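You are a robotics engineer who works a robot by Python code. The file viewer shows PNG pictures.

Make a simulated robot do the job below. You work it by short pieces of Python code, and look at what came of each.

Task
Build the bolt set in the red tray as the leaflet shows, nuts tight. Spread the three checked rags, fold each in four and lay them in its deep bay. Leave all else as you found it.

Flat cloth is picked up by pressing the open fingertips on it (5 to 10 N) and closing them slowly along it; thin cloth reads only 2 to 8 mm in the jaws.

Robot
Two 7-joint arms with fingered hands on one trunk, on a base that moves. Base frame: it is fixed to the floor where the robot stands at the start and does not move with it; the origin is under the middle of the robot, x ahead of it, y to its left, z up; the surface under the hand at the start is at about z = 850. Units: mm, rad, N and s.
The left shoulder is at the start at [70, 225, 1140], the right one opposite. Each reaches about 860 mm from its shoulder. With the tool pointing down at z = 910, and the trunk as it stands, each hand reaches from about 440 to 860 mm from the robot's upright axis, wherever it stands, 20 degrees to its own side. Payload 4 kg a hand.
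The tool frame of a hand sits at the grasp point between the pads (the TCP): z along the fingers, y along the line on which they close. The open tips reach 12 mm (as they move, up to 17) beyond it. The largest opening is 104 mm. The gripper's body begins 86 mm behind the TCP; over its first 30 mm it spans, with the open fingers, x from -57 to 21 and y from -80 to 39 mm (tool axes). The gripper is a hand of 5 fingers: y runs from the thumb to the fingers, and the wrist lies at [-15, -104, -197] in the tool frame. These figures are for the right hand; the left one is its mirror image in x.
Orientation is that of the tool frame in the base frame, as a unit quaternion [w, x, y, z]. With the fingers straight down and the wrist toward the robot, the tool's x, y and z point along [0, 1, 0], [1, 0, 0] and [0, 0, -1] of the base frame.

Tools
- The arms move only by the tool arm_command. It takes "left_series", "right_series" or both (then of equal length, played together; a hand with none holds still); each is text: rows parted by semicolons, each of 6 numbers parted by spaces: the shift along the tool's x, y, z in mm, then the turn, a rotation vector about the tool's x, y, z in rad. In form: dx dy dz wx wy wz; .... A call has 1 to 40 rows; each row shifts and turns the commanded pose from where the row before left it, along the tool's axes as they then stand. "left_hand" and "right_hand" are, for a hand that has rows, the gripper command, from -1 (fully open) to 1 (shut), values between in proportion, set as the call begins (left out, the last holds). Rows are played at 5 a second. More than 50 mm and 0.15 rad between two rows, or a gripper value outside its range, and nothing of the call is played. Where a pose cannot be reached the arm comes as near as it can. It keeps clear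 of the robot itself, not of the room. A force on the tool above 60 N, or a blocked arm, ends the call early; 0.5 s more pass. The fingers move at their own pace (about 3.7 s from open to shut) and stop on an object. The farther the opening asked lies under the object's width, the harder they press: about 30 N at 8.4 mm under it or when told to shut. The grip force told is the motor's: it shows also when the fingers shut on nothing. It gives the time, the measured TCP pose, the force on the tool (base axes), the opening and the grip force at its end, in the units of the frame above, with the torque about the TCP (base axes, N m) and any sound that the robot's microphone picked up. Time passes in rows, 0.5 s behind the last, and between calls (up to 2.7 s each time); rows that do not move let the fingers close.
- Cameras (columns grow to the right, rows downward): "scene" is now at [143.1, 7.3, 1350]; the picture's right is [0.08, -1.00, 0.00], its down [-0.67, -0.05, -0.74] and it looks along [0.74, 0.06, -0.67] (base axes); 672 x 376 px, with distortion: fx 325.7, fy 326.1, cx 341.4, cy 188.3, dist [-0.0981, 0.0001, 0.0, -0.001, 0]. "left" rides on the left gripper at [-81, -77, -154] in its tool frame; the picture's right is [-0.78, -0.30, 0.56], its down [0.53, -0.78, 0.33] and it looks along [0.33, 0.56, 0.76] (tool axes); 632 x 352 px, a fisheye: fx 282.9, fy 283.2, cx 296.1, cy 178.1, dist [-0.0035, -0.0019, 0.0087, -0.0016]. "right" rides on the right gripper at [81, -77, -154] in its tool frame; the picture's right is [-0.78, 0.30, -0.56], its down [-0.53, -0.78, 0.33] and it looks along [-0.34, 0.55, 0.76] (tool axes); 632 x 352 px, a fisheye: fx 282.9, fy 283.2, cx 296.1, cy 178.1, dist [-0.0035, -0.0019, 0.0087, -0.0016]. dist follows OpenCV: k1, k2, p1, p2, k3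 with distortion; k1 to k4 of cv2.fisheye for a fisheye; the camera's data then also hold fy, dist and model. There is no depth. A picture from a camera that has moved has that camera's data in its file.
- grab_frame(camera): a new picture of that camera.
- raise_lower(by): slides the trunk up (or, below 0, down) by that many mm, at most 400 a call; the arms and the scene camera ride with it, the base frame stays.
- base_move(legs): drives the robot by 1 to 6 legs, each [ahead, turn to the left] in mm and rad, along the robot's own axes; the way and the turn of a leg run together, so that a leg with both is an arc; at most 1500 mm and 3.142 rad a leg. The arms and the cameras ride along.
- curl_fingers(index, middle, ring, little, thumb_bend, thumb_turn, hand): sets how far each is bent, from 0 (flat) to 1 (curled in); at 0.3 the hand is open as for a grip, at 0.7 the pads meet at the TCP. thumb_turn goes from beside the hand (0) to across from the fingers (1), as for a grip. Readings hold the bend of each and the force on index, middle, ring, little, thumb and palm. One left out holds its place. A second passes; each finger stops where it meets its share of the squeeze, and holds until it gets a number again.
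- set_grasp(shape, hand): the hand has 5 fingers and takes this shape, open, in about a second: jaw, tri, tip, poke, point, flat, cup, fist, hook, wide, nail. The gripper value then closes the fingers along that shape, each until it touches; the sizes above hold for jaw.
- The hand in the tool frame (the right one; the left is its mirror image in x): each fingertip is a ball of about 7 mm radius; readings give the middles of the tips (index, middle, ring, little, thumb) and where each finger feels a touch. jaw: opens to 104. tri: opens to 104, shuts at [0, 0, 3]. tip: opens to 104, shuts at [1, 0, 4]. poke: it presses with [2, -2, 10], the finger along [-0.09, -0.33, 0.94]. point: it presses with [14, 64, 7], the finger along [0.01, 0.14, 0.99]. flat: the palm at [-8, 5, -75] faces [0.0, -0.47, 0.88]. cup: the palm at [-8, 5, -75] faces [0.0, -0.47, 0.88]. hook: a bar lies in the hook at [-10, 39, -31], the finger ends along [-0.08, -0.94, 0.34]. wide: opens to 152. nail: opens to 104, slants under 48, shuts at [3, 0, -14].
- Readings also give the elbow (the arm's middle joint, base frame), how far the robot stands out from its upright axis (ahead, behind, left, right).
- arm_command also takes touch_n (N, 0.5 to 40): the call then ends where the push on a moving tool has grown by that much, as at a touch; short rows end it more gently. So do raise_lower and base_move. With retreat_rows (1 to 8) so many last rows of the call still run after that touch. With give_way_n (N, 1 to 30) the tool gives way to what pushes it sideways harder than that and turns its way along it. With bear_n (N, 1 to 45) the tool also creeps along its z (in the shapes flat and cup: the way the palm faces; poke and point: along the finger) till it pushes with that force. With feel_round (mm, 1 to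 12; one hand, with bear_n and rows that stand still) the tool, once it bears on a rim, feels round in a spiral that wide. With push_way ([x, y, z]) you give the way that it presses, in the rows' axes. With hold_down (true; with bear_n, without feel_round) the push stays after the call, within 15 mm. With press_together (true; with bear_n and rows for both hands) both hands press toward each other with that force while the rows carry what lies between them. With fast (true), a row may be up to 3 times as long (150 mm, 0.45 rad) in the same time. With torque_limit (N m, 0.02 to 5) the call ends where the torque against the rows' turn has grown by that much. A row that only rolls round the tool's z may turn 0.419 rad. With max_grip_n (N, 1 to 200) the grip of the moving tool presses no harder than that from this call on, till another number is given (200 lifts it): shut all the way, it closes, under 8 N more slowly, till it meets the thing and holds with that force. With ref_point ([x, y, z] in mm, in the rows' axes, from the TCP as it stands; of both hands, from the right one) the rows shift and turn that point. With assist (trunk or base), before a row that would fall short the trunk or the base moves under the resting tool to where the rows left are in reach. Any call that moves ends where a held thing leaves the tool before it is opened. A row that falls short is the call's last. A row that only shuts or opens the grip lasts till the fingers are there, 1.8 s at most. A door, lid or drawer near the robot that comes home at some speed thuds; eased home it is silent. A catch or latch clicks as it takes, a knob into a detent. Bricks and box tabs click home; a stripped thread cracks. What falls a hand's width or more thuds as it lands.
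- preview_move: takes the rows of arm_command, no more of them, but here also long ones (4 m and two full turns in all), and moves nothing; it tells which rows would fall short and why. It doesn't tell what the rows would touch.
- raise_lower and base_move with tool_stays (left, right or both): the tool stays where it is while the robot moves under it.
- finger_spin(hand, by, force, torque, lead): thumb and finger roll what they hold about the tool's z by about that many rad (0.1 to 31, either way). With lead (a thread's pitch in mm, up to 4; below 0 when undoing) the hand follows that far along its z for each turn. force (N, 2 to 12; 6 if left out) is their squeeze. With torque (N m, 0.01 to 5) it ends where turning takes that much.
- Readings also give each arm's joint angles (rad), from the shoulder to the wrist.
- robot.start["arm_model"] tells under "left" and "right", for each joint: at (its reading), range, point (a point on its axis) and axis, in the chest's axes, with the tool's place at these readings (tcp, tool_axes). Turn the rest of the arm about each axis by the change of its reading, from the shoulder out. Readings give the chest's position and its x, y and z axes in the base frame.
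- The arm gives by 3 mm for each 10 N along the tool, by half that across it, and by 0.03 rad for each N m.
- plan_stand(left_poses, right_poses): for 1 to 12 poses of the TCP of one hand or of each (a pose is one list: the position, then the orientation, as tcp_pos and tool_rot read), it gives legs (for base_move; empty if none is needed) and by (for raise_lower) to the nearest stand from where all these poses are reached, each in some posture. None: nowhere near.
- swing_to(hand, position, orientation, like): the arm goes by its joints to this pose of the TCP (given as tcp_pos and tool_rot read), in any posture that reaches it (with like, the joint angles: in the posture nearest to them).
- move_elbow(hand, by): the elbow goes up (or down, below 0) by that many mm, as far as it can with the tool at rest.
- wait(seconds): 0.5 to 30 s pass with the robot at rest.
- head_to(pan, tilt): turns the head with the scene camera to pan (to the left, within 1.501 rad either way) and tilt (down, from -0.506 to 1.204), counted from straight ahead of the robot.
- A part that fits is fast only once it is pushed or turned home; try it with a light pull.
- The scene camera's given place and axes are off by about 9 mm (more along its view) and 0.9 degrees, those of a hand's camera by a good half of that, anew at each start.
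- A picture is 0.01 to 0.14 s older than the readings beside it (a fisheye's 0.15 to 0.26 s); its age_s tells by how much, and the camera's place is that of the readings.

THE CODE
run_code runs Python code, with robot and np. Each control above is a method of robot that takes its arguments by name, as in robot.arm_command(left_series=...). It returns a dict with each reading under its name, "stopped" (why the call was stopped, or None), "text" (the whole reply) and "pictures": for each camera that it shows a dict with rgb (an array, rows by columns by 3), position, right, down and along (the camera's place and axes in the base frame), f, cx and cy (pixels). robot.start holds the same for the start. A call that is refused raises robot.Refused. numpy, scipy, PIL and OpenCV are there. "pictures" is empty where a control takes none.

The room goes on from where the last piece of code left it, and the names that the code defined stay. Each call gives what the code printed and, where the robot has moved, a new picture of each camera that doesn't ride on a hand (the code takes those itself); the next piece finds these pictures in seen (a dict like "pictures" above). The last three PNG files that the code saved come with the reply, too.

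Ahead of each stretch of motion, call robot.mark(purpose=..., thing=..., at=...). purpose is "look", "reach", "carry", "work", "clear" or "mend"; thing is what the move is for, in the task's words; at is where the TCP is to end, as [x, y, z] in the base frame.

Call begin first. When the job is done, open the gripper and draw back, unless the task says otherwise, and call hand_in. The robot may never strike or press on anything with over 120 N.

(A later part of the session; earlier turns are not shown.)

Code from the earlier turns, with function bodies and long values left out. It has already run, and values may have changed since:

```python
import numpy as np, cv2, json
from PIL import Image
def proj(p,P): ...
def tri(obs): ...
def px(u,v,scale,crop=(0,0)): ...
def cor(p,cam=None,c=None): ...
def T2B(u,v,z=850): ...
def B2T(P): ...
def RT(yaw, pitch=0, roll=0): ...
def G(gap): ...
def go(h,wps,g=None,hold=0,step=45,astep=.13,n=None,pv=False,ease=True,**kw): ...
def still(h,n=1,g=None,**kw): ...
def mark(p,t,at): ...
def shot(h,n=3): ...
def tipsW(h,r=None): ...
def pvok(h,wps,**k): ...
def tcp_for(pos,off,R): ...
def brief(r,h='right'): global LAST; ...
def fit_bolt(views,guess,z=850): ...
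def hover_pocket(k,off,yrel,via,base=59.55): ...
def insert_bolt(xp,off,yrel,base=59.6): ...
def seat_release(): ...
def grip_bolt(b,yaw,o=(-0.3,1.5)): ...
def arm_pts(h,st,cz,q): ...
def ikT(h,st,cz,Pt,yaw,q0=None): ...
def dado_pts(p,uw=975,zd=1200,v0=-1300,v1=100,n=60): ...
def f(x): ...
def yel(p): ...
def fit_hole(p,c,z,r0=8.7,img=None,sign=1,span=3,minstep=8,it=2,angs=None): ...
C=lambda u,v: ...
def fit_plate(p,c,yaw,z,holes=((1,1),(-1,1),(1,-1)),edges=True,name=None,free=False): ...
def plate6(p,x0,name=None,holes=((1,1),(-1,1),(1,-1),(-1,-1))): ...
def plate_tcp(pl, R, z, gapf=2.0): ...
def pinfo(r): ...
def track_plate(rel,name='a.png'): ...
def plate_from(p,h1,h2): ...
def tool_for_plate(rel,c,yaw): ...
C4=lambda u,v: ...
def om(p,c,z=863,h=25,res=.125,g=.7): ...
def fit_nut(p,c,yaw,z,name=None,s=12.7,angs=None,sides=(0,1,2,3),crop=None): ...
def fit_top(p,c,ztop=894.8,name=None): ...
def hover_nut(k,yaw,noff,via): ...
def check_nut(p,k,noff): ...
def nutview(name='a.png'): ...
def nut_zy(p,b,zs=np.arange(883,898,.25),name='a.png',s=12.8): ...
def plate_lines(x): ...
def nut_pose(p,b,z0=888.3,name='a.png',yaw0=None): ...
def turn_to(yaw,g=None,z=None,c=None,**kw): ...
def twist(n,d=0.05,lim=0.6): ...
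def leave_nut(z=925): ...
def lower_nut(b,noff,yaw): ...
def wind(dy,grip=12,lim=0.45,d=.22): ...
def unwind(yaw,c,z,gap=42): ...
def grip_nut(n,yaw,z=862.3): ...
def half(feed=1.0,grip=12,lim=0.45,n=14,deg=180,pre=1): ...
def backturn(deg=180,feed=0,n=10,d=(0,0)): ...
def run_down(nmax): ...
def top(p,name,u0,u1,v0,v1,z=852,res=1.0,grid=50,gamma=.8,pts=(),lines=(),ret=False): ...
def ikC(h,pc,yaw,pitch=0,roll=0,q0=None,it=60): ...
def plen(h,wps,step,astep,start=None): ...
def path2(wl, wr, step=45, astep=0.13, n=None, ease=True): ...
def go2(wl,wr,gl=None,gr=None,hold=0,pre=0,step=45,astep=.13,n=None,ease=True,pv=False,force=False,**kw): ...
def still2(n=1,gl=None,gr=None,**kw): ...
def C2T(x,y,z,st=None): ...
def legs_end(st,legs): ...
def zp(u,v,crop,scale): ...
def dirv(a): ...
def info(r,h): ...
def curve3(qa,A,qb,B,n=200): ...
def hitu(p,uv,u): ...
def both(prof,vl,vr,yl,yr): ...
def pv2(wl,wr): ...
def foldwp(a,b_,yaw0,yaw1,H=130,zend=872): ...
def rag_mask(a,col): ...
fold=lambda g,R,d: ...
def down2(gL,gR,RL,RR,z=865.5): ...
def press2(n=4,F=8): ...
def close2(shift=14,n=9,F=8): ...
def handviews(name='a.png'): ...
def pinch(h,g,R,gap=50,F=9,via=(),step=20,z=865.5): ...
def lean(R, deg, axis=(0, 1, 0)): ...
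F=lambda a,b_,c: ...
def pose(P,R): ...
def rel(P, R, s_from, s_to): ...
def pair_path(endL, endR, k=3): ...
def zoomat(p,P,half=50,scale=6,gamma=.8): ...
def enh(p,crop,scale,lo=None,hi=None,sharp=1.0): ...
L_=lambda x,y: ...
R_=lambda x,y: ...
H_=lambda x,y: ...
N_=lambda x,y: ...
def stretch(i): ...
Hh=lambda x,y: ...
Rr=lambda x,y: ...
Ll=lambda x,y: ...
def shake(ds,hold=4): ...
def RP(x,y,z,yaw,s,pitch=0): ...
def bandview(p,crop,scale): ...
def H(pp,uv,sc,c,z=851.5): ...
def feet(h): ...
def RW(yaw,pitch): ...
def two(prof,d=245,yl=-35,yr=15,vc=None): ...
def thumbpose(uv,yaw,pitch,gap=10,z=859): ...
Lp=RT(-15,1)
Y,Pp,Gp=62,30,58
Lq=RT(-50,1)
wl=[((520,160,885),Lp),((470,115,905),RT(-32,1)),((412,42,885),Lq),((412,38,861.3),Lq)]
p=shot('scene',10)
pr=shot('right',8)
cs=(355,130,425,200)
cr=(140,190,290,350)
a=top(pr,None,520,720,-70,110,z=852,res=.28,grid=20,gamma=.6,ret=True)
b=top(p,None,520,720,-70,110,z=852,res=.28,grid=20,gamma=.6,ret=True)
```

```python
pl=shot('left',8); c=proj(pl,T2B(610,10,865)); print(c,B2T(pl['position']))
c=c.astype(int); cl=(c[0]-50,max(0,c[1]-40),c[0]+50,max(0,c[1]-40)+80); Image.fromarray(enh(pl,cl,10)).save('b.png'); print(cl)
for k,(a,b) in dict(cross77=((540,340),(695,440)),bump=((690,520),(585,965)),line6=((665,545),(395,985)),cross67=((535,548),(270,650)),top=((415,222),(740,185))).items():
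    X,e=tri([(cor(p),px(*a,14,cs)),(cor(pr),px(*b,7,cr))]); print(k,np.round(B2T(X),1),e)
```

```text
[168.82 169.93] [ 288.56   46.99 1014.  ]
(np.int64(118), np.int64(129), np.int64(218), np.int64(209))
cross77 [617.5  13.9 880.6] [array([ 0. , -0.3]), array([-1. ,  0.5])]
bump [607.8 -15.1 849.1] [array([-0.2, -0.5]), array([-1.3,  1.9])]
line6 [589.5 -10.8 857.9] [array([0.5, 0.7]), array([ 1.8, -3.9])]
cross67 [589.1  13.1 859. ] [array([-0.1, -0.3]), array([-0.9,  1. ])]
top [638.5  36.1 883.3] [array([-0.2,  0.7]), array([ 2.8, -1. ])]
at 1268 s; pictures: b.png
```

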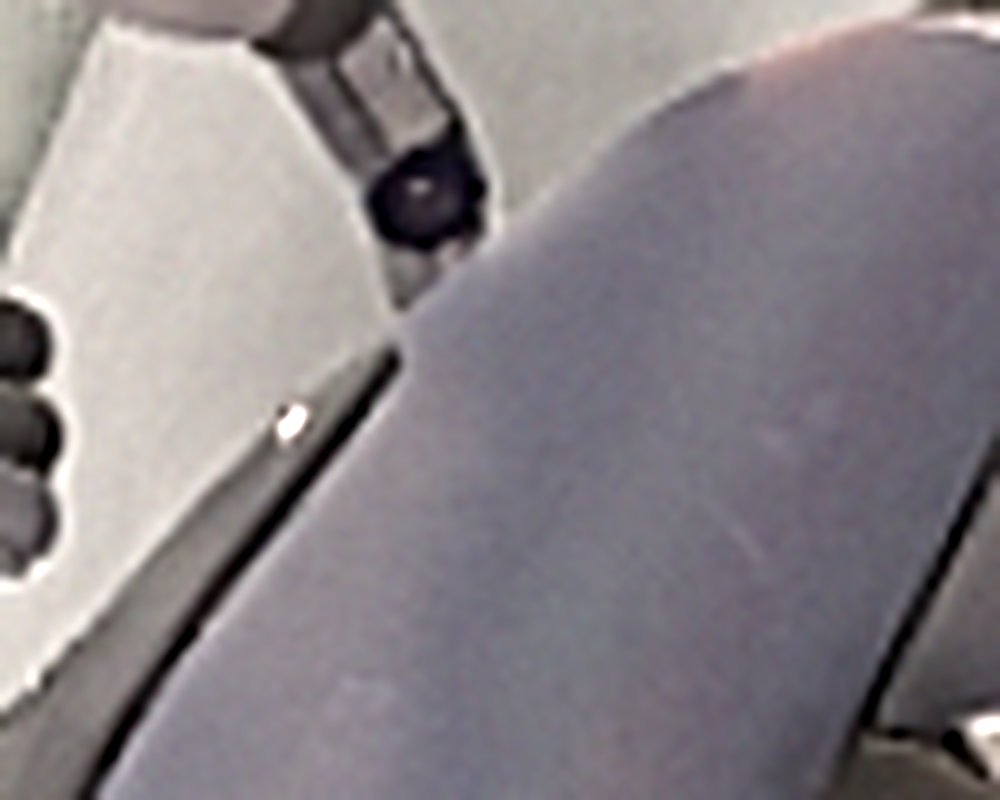

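```python
Rd=RT(-37,0)
w=[((672,8,925),RT(35,22)),((632,10,925),RT(-20,5)),((620,15,905),Rd),((620,15,870),Rd)]
print(pvok('right',w+[((615,20,915),RT(-37,25)),((595,32,872),RT(-37,32))]))
mark('mend','purple checked rag',(620,15,870))
r=go('right',w,g=G(50),step=25)
pr=shot('right',4); p=shot('scene',4)
Image.fromarray(enh(pr,(160,130,360,330),5)).save('c.png')
```

```text
right hand would fall short: row 19 (row 19: the arm would meet the other arm; short by 22.0 mm and 0.052 rad; the last pose is in reach with the trunk moved by -100.0 mm; with assist the robot looks for a place from which the rows are in reach)
False
t 1271.8 | r T[620.8  14.9 870.5] y-37.0 F[-0.3  1.9  1.3] gap 49.5 gf 0.0 right joints allow a turn about the tool's z of: [0.349, -1.047]
at 1272 s; pictures: scene, c.png
```

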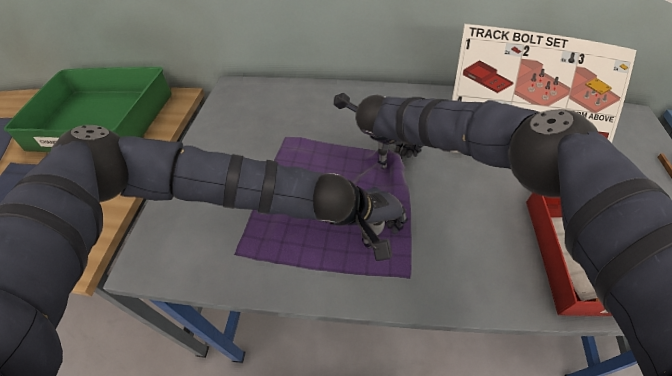

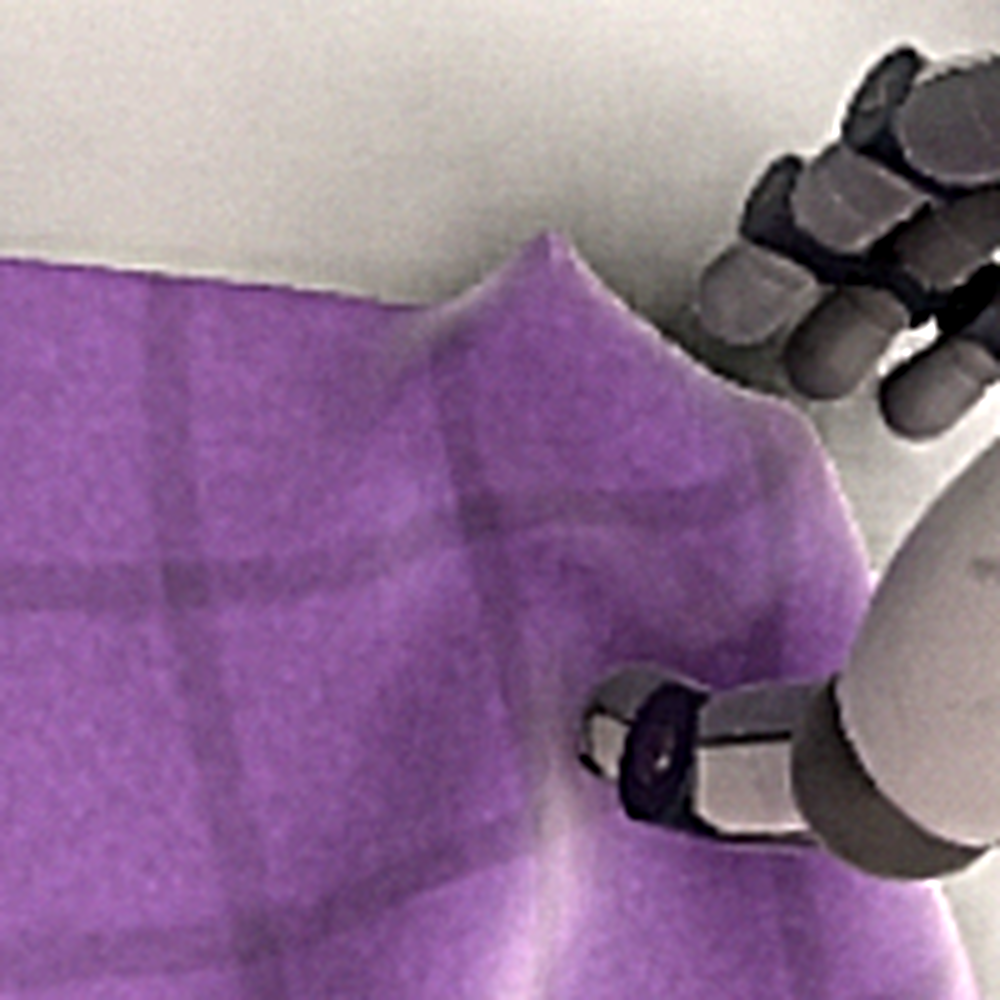

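```python
r=still('right',9,g=1,max_grip_n=6)
Ls=RT(-15,1)
wl=[((403,40,890),Lq),((430,110,905),RT(-35,1)),((470,200,905),Ls)]
wr=[((616,18,890),Rd),((610,22,908),RT(-37,8)),((606,25,918),RT(-37,20))]
r=go2(wl,wr,step=24,hold=1)
pr=shot('right',4); p=shot('scene',4); pl=shot('left',4)
Image.fromarray(enh(pr,(160,130,360,330),5)).save('c.png')
Image.fromarray(enh(p,(340,100,450,200),10)).save('a.png')
c=proj(pl,T2B(615,15,895)).astype(int); print(c)
Image.fromarray(enh(pl,(c[0]-60,max(0,c[1]-45),c[0]+60,max(0,c[1]-45)+90),9)).save('b.png')
```

```text
t 1275.8 | r T[620.6  15.  870.4] y-37.0 F[-0.3  1.7  1.4] gap 0.0 gf 6.7 right joints allow a turn about the tool's z of: [0.349, -1.047]
t 1278.9 | l T[470.2 201.4 900.7] y-15.2 F[-0.8  0.   1.2] gap 46.6 gf 0.2 | r T[606.3  25.  917.9] y-36.9 F[ 1.   1.6 -0.4] gap 0.0 gf 5.7 left joints allow a turn about the tool's z of: [0.524, -1.047] right joints allow a turn about the tool's z of: [0.698, -1.571]
[352   0]
at 1279 s; pictures: scene, c.png, a.png, b.png
```

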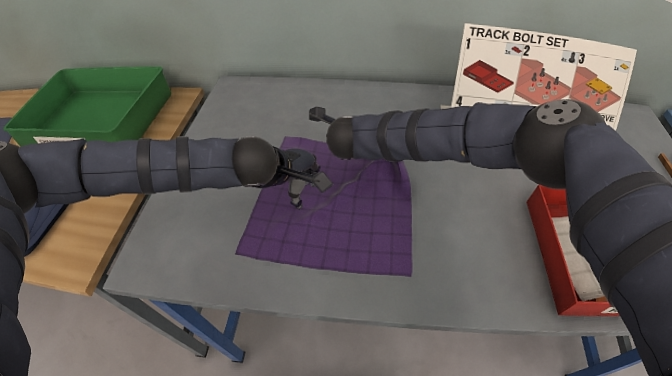

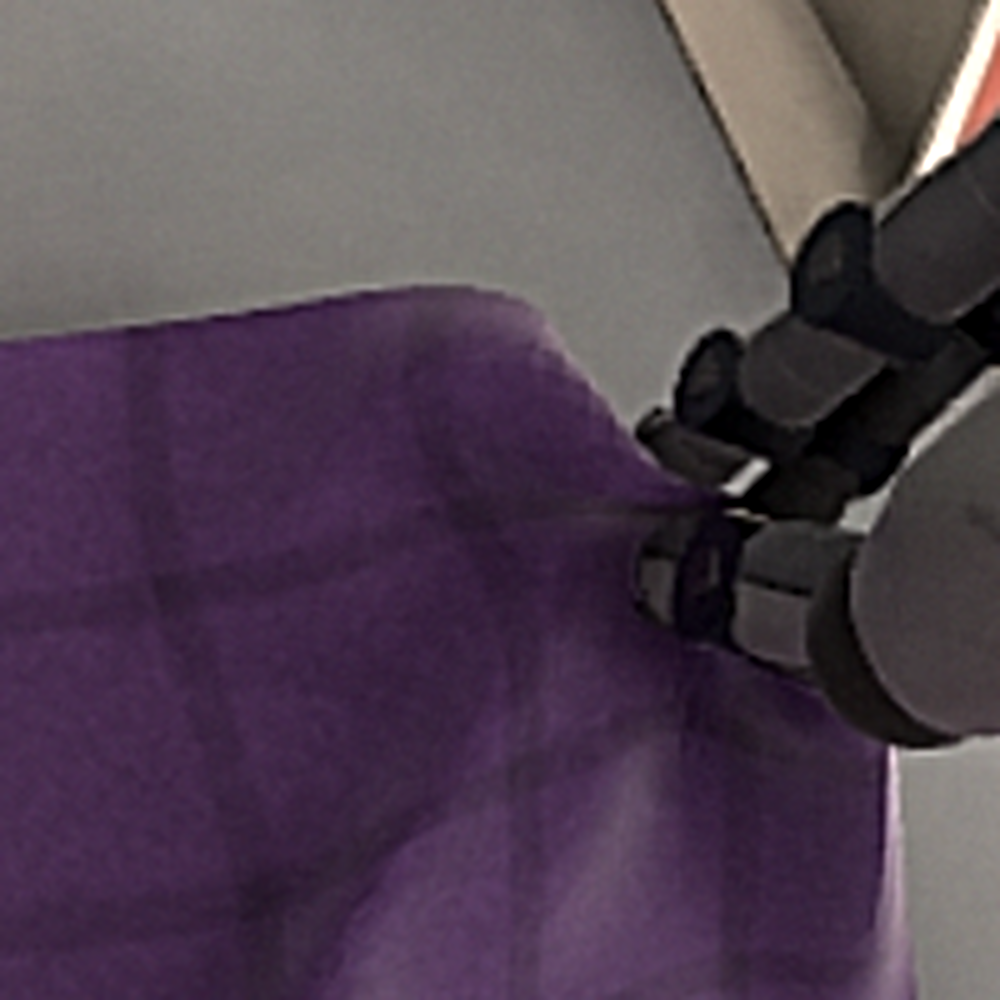

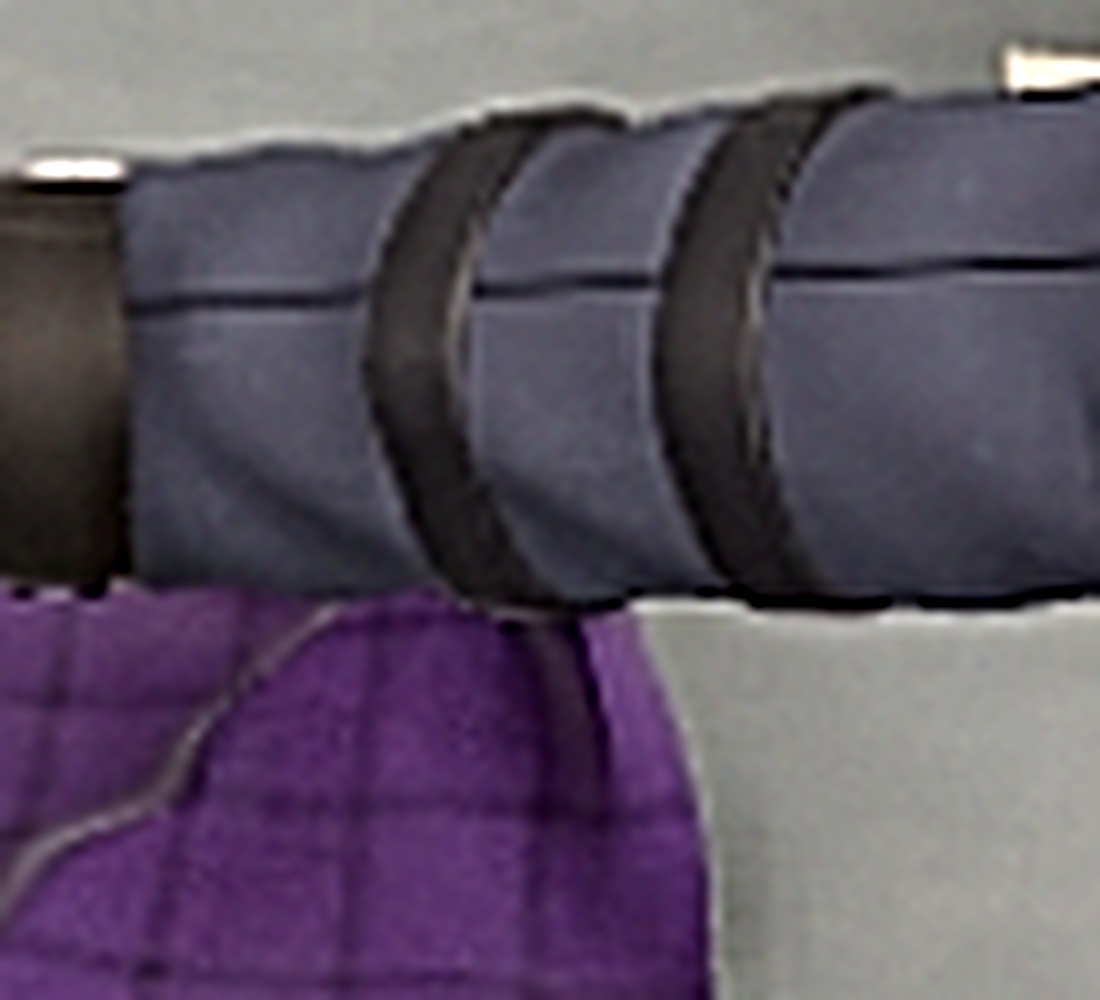

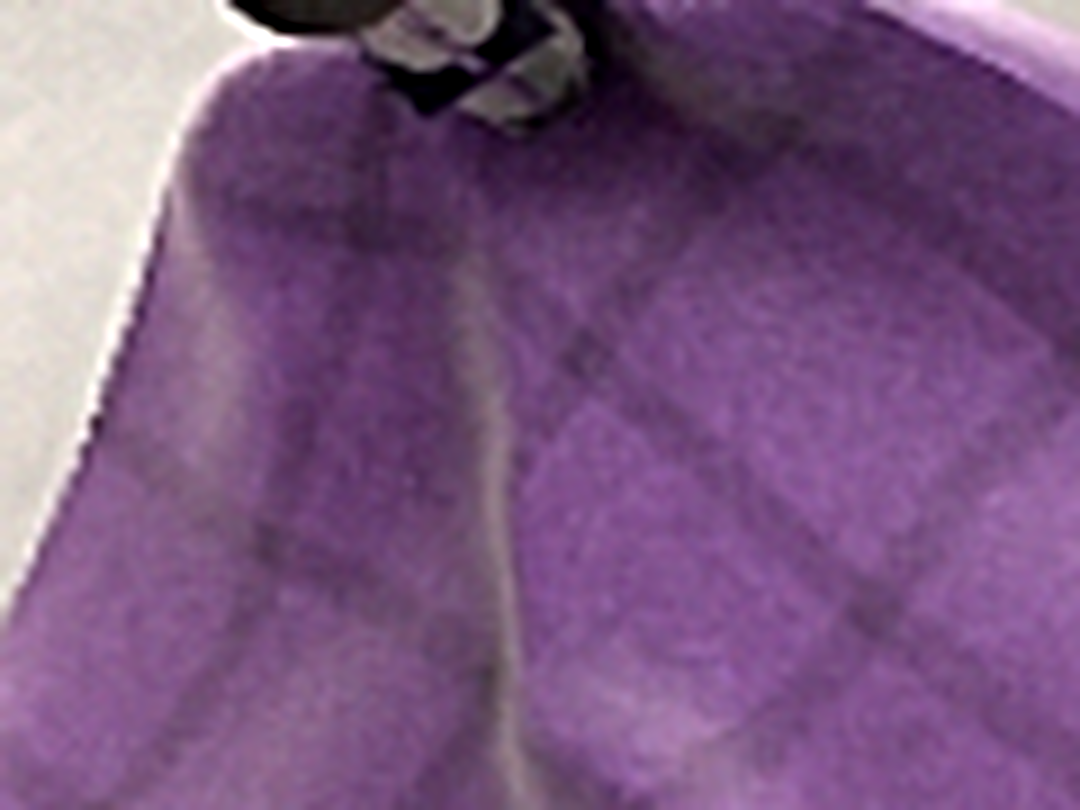

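```python
wr=[((622,10,912),RT(-32,33)),((618,12,898),RT(-32,34)),((600,24,885),RT(-32,34)),((584,34,876),RT(-32,32))]
wl=[((470,235,915),Ls)]*4
print(go2(wl,wr,pv=True,step=10))
```

```text
True
at 1279 s; pictures: scene
```

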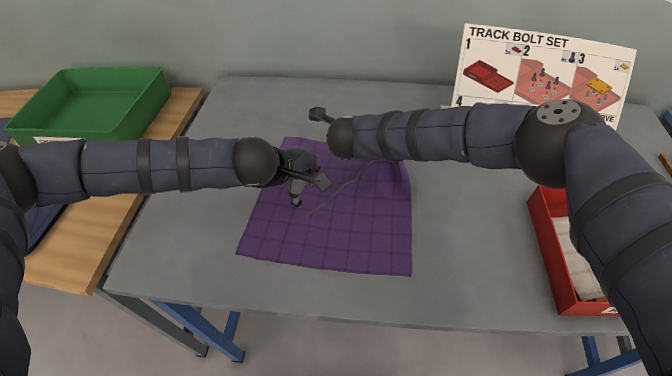

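```python
r=go2(wl,wr,step=10)
pr=shot('right',4); p=shot('scene',4); pl=shot('left',4)
Image.fromarray(enh(pr,(160,130,360,330),5)).save('c.png')
r=still('right',4,g=G(40))
pr=shot('right',4)
Image.fromarray(enh(pr,(160,130,360,330),5)).save('b.png')
```

```text
t 1281.6 | l T[469.9 234.8 914.6] y-14.7 F[0.4 1.2 1.3] gap 46.6 gf 0.0 | r T[583.7  34.  875.8] y-32.2 F[ 2.3  1.  -0.2] gap 0.0 gf 6.4 left joints allow a turn about the tool's z of: [0.524, -2.269] right joints allow a turn about the tool's z of: [0.524, -1.745]
t 1283.3 | r T[583.6  34.  876.9] y-32.2 F[1.6 0.2 1.4] gap 40.1 gf 0.0 right joints allow a turn about the tool's z of: [0.524, -1.745]
at 1283 s; pictures: scene, c.png, b.png
```

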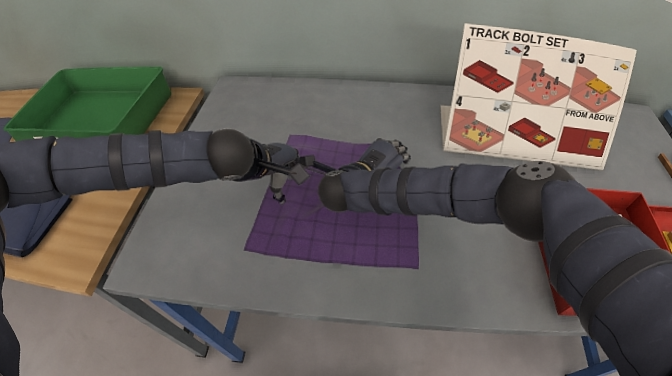

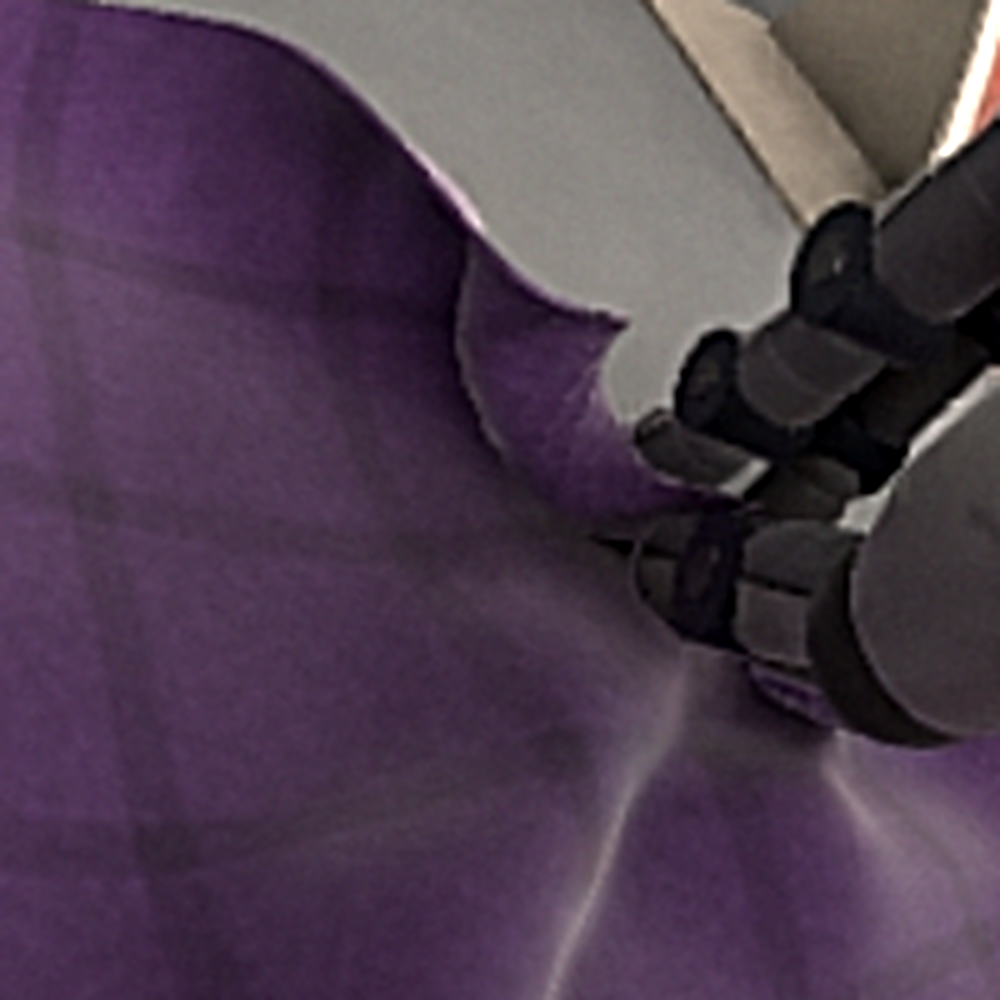

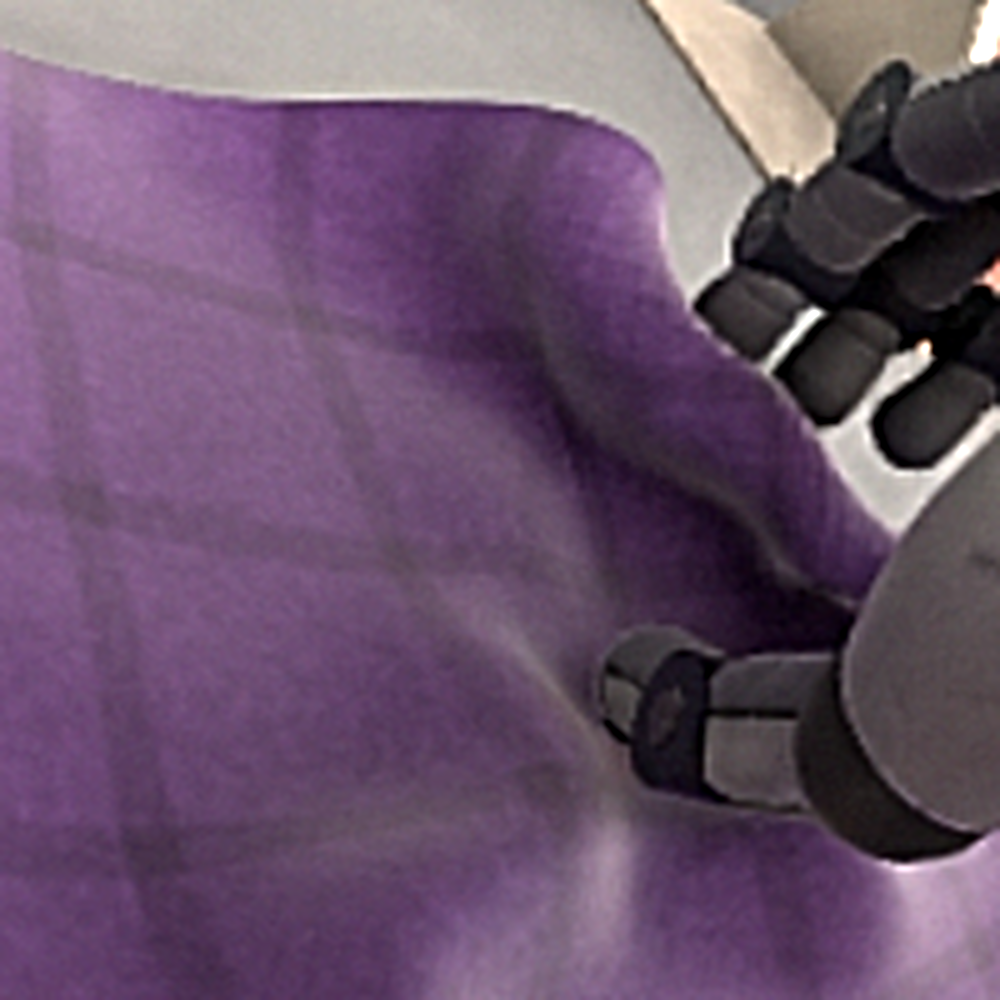

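```python
r=go('right',[((582,36,905),RT(-30,28)),((570,-10,945),RT(0,5))],step=25)
pr=shot('right',6); p=shot('scene',6); pl=shot('left',4)
Image.fromarray(enh(pr,(150,90,380,320),5)).save('c.png')
top(p,'a.png',250,720,-100,380,z=853,res=.5,gamma=.65)
a=top(pr,None,520,720,-80,120,z=852,res=.3,grid=20,gamma=.6,ret=True); b=top(pl,None,520,720,-80,120,z=852,res=.3,grid=20,gamma=.6,ret=True)
Image.fromarray(np.hstack([a,b])).save('b.png'); print(B2T(pr['position']),B2T(pl['position']))
```

```text
t 1285.6 | r T[569.8 -10.1 944. ] y0.1 F[0.5 2.5 0.1] gap 40.8 gf 0.0 right joints allow a turn about the tool's z of: [1.92, -0.698]
[ 479.32   70.08 1091.4 ] [ 372.45  177.89 1067.  ]
at 1286 s; pictures: scene, c.png, a.png, b.png
```

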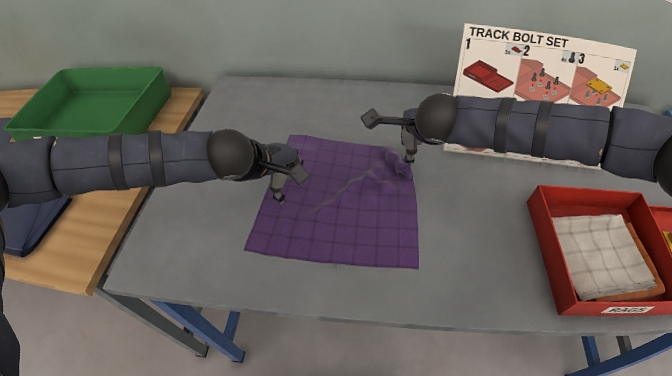

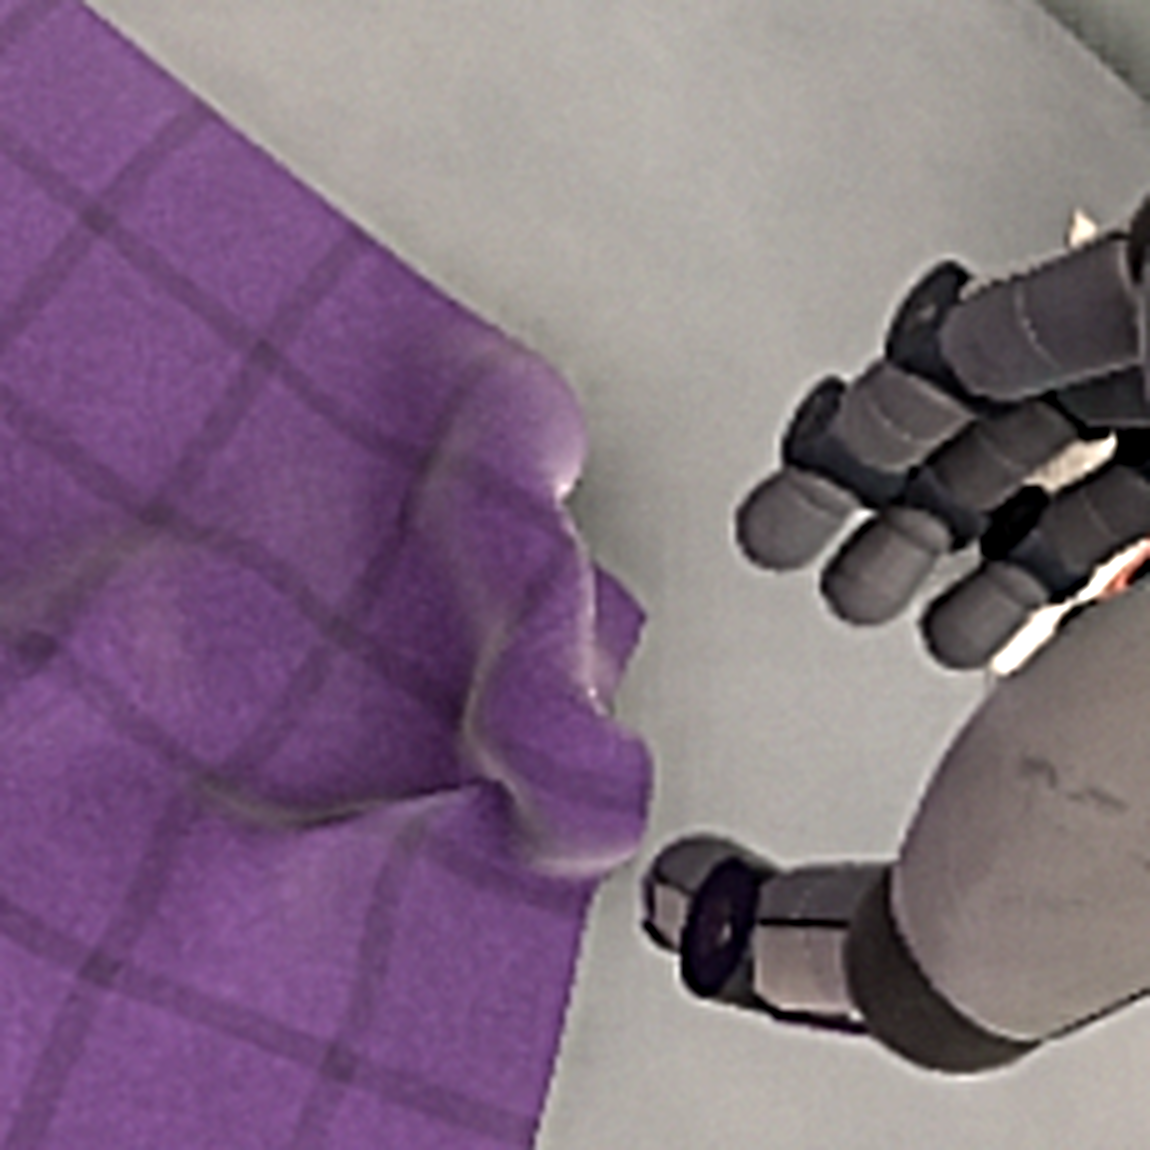

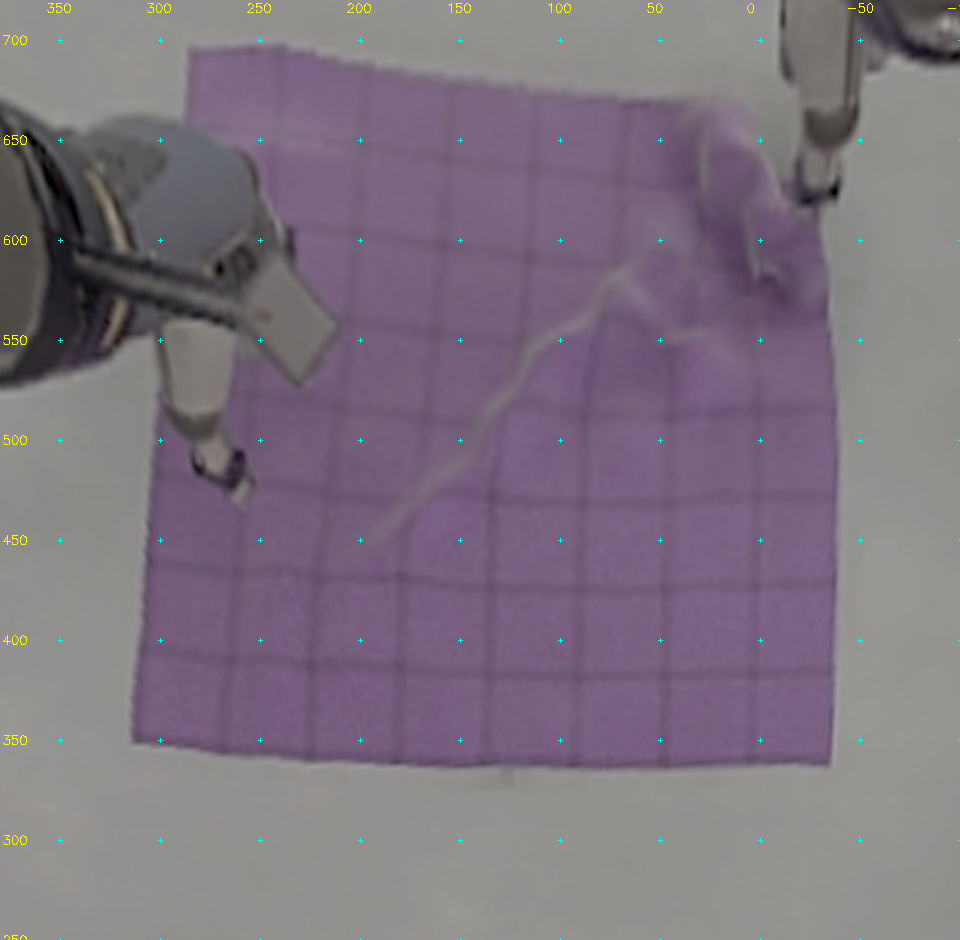

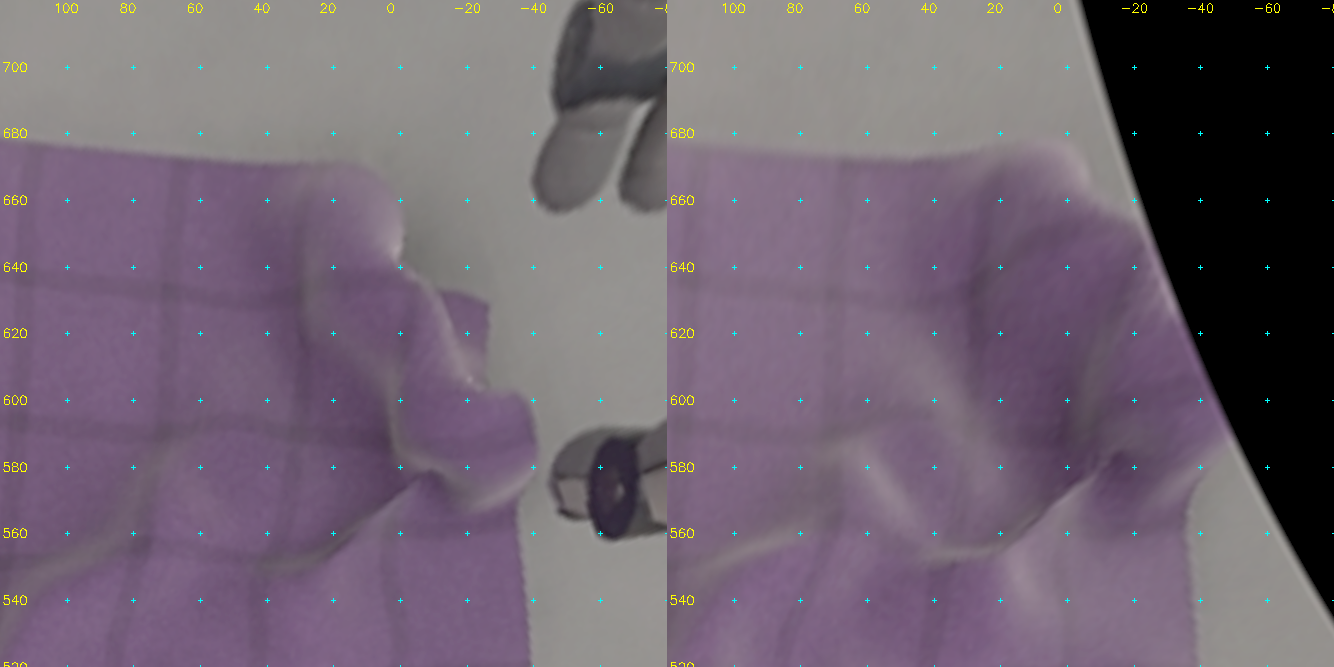

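```python
Gp=50
w1=[thumbpose((612,-30),45,24,Gp,895),thumbpose((621,-21),55,28,Gp,875),thumbpose((622,-19),55,28,Gp,861)]
w2=[thumbpose((650,-37),42,28,Gp,859),thumbpose((676,-50),28,28,Gp,859)]
print(pvok('right',w1+w2))
mark('mend','purple checked rag',tuple(w2[-1][0]))
r=go('right',w1,g=G(Gp),step=18)
pw=[0,-np.sin(np.radians(28)),np.cos(np.radians(28))]
r=still('right',4,bear_n=6,push_way=pw)
print(np.round([B2T(x) for x in tipsW('right')],1).tolist())
pr=shot('right',4)
Image.fromarray(enh(pr,(150,130,380,350),5)).save('c.png')
```

```text
True
t 1287.9 | r T[637.3   3.5 879.4] y54.8 F[0.9 1.4 3.2] gap 49.5 gf 0.1 right joints allow a turn about the tool's z of: [2.618, -0.349]
t 1289.1 | r T[637.4   2.7 878. ] y54.7 F[0.8 0.9 5.2] gap 49.0 gf 0.1 right joints allow a turn about the tool's z of: [2.793, -0.349]
[[650.0, 30.8, 890.4], [663.8, 20.1, 889.3], [675.7, 9.7, 892.9], [687.9, -2.6, 904.4], [621.8, -18.0, 860.6]]
at 1289 s; pictures: scene, c.png
```

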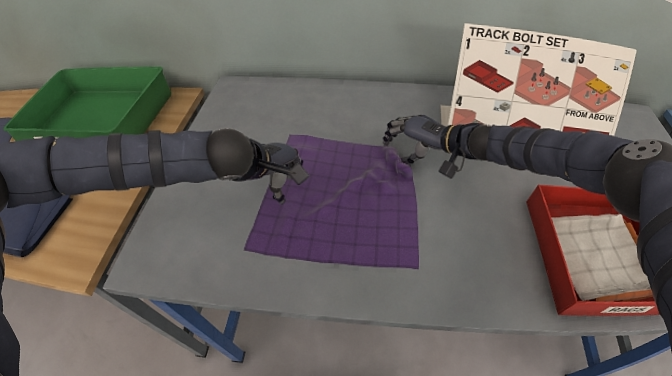

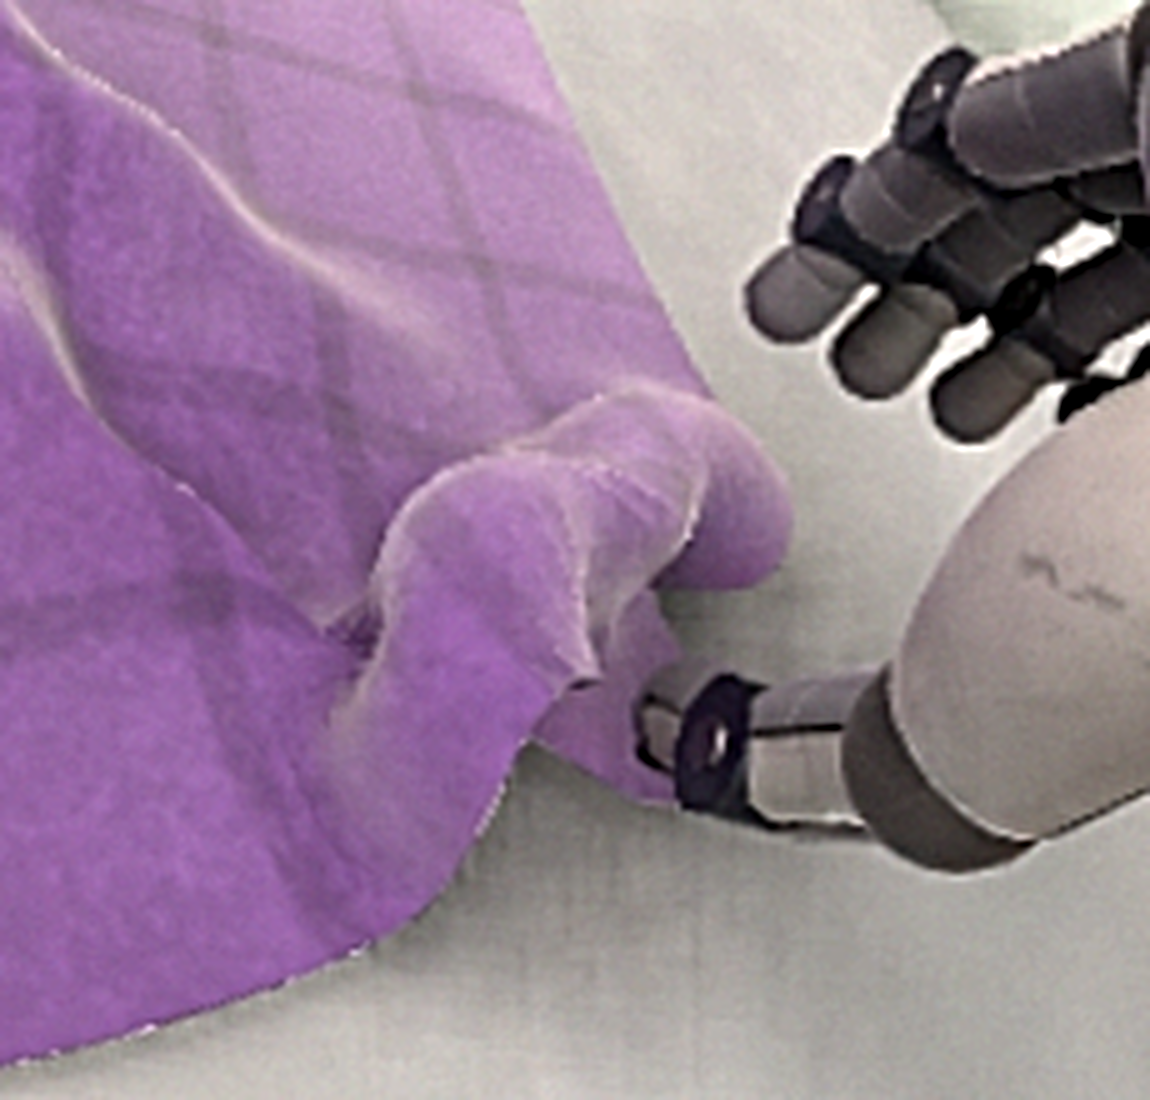

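```python
w2=[thumbpose((650,-36),46,28,Gp,860.3),thumbpose((674,-51),32,28,Gp,860.3)]
r=go('right',w2,step=9,bear_n=6.5,push_way=pw)
pr=shot('right',4); p=shot('scene',4)
Image.fromarray(enh(pr,(110,110,380,350),4.3)).save('c.png')
top(p,'a.png',250,740,-100,380,z=853,res=.5,gamma=.65)
```

```text
t 1291.3 | r T[696.5 -35.  879.3] y32.1 F[-1.2  2.6  7. ] gap 50.7 gf 0.1 right joints allow a turn about the tool's z of: [0.175, -0.349]
at 1291 s; pictures: scene, c.png, a.png
```

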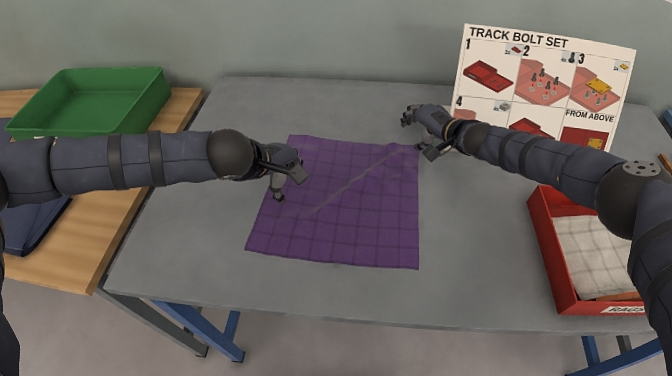

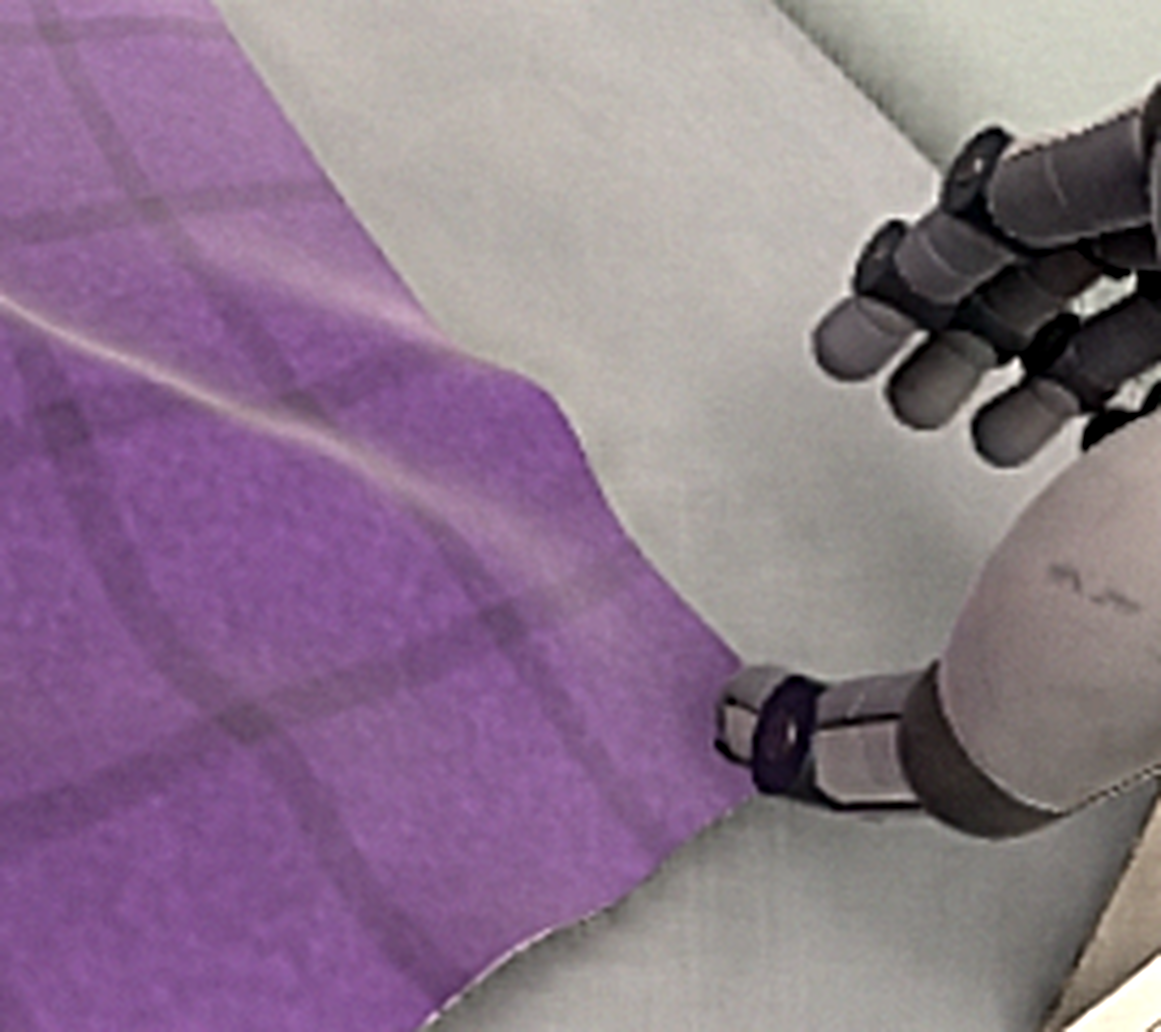

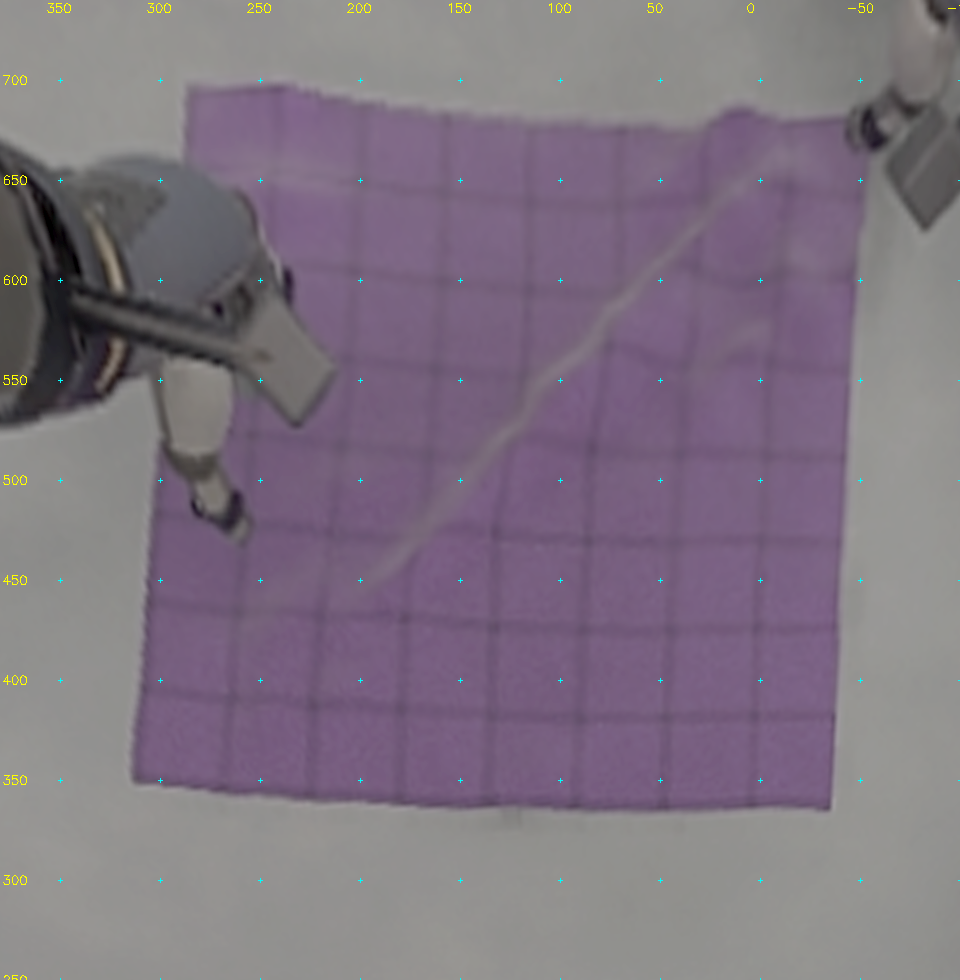

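```python
r=go('right',[thumbpose((669,-58),32,28,Gp,860.3)],n=1,bear_n=6.5,push_way=pw)
mark('reach','purple checked rag',(512,-21,885))
RL=RT(-2.5,1); RR=RT(-2.5,1)
wl=[((480,245,914),RT(-12,1)),((505,265,908),RT(-6,1)),((524,277,890),RL)]
wr=[thumbpose((662,-52),30,26,Gp,890),((590,-28,920),RT(12,12)),((512,-22,890),RR)]
r=go2(wl,wr,gl=G(48),gr=G(48),step=30)
pr=shot('right',4); pl=shot('left',4); p=shot('scene',4)
top(p,'a.png',250,740,-100,380,z=852,res=.5,gamma=.65,pts=feet('left')+feet('right'))
a=top(pl,None,440,720,140,340,z=852,res=.33,grid=20,gamma=.6,ret=True,pts=feet('left')); b=top(pr,None,440,720,-90,110,z=852,res=.33,grid=20,gamma=.6,ret=True,pts=feet('right'))
Image.fromarray(np.hstack([a,b])).save('b.png')
```

```text
t 1292.0 | r T[692.9 -43.8 878.1] y31.9 F[1.1 4.2 7.1] gap 49.6 gf 0.0 right joints allow a turn about the tool's z of: [1.92, -0.349]
t 1294.3 | l T[524.6 276.4 889.6] y-2.8 F[-0.7 -0.1  1.3] gap 47.9 gf 0.0 | r T[512.1 -23.2 885.9] y-2.5 F[1.9 1.6 1.4] gap 48.5 gf 0.0 left joints allow a turn about the tool's z of: [0.524, -2.618] right joints allow a turn about the tool's z of: [2.269, -2.618]
at 1294 s; pictures: scene, a.png, b.png
```

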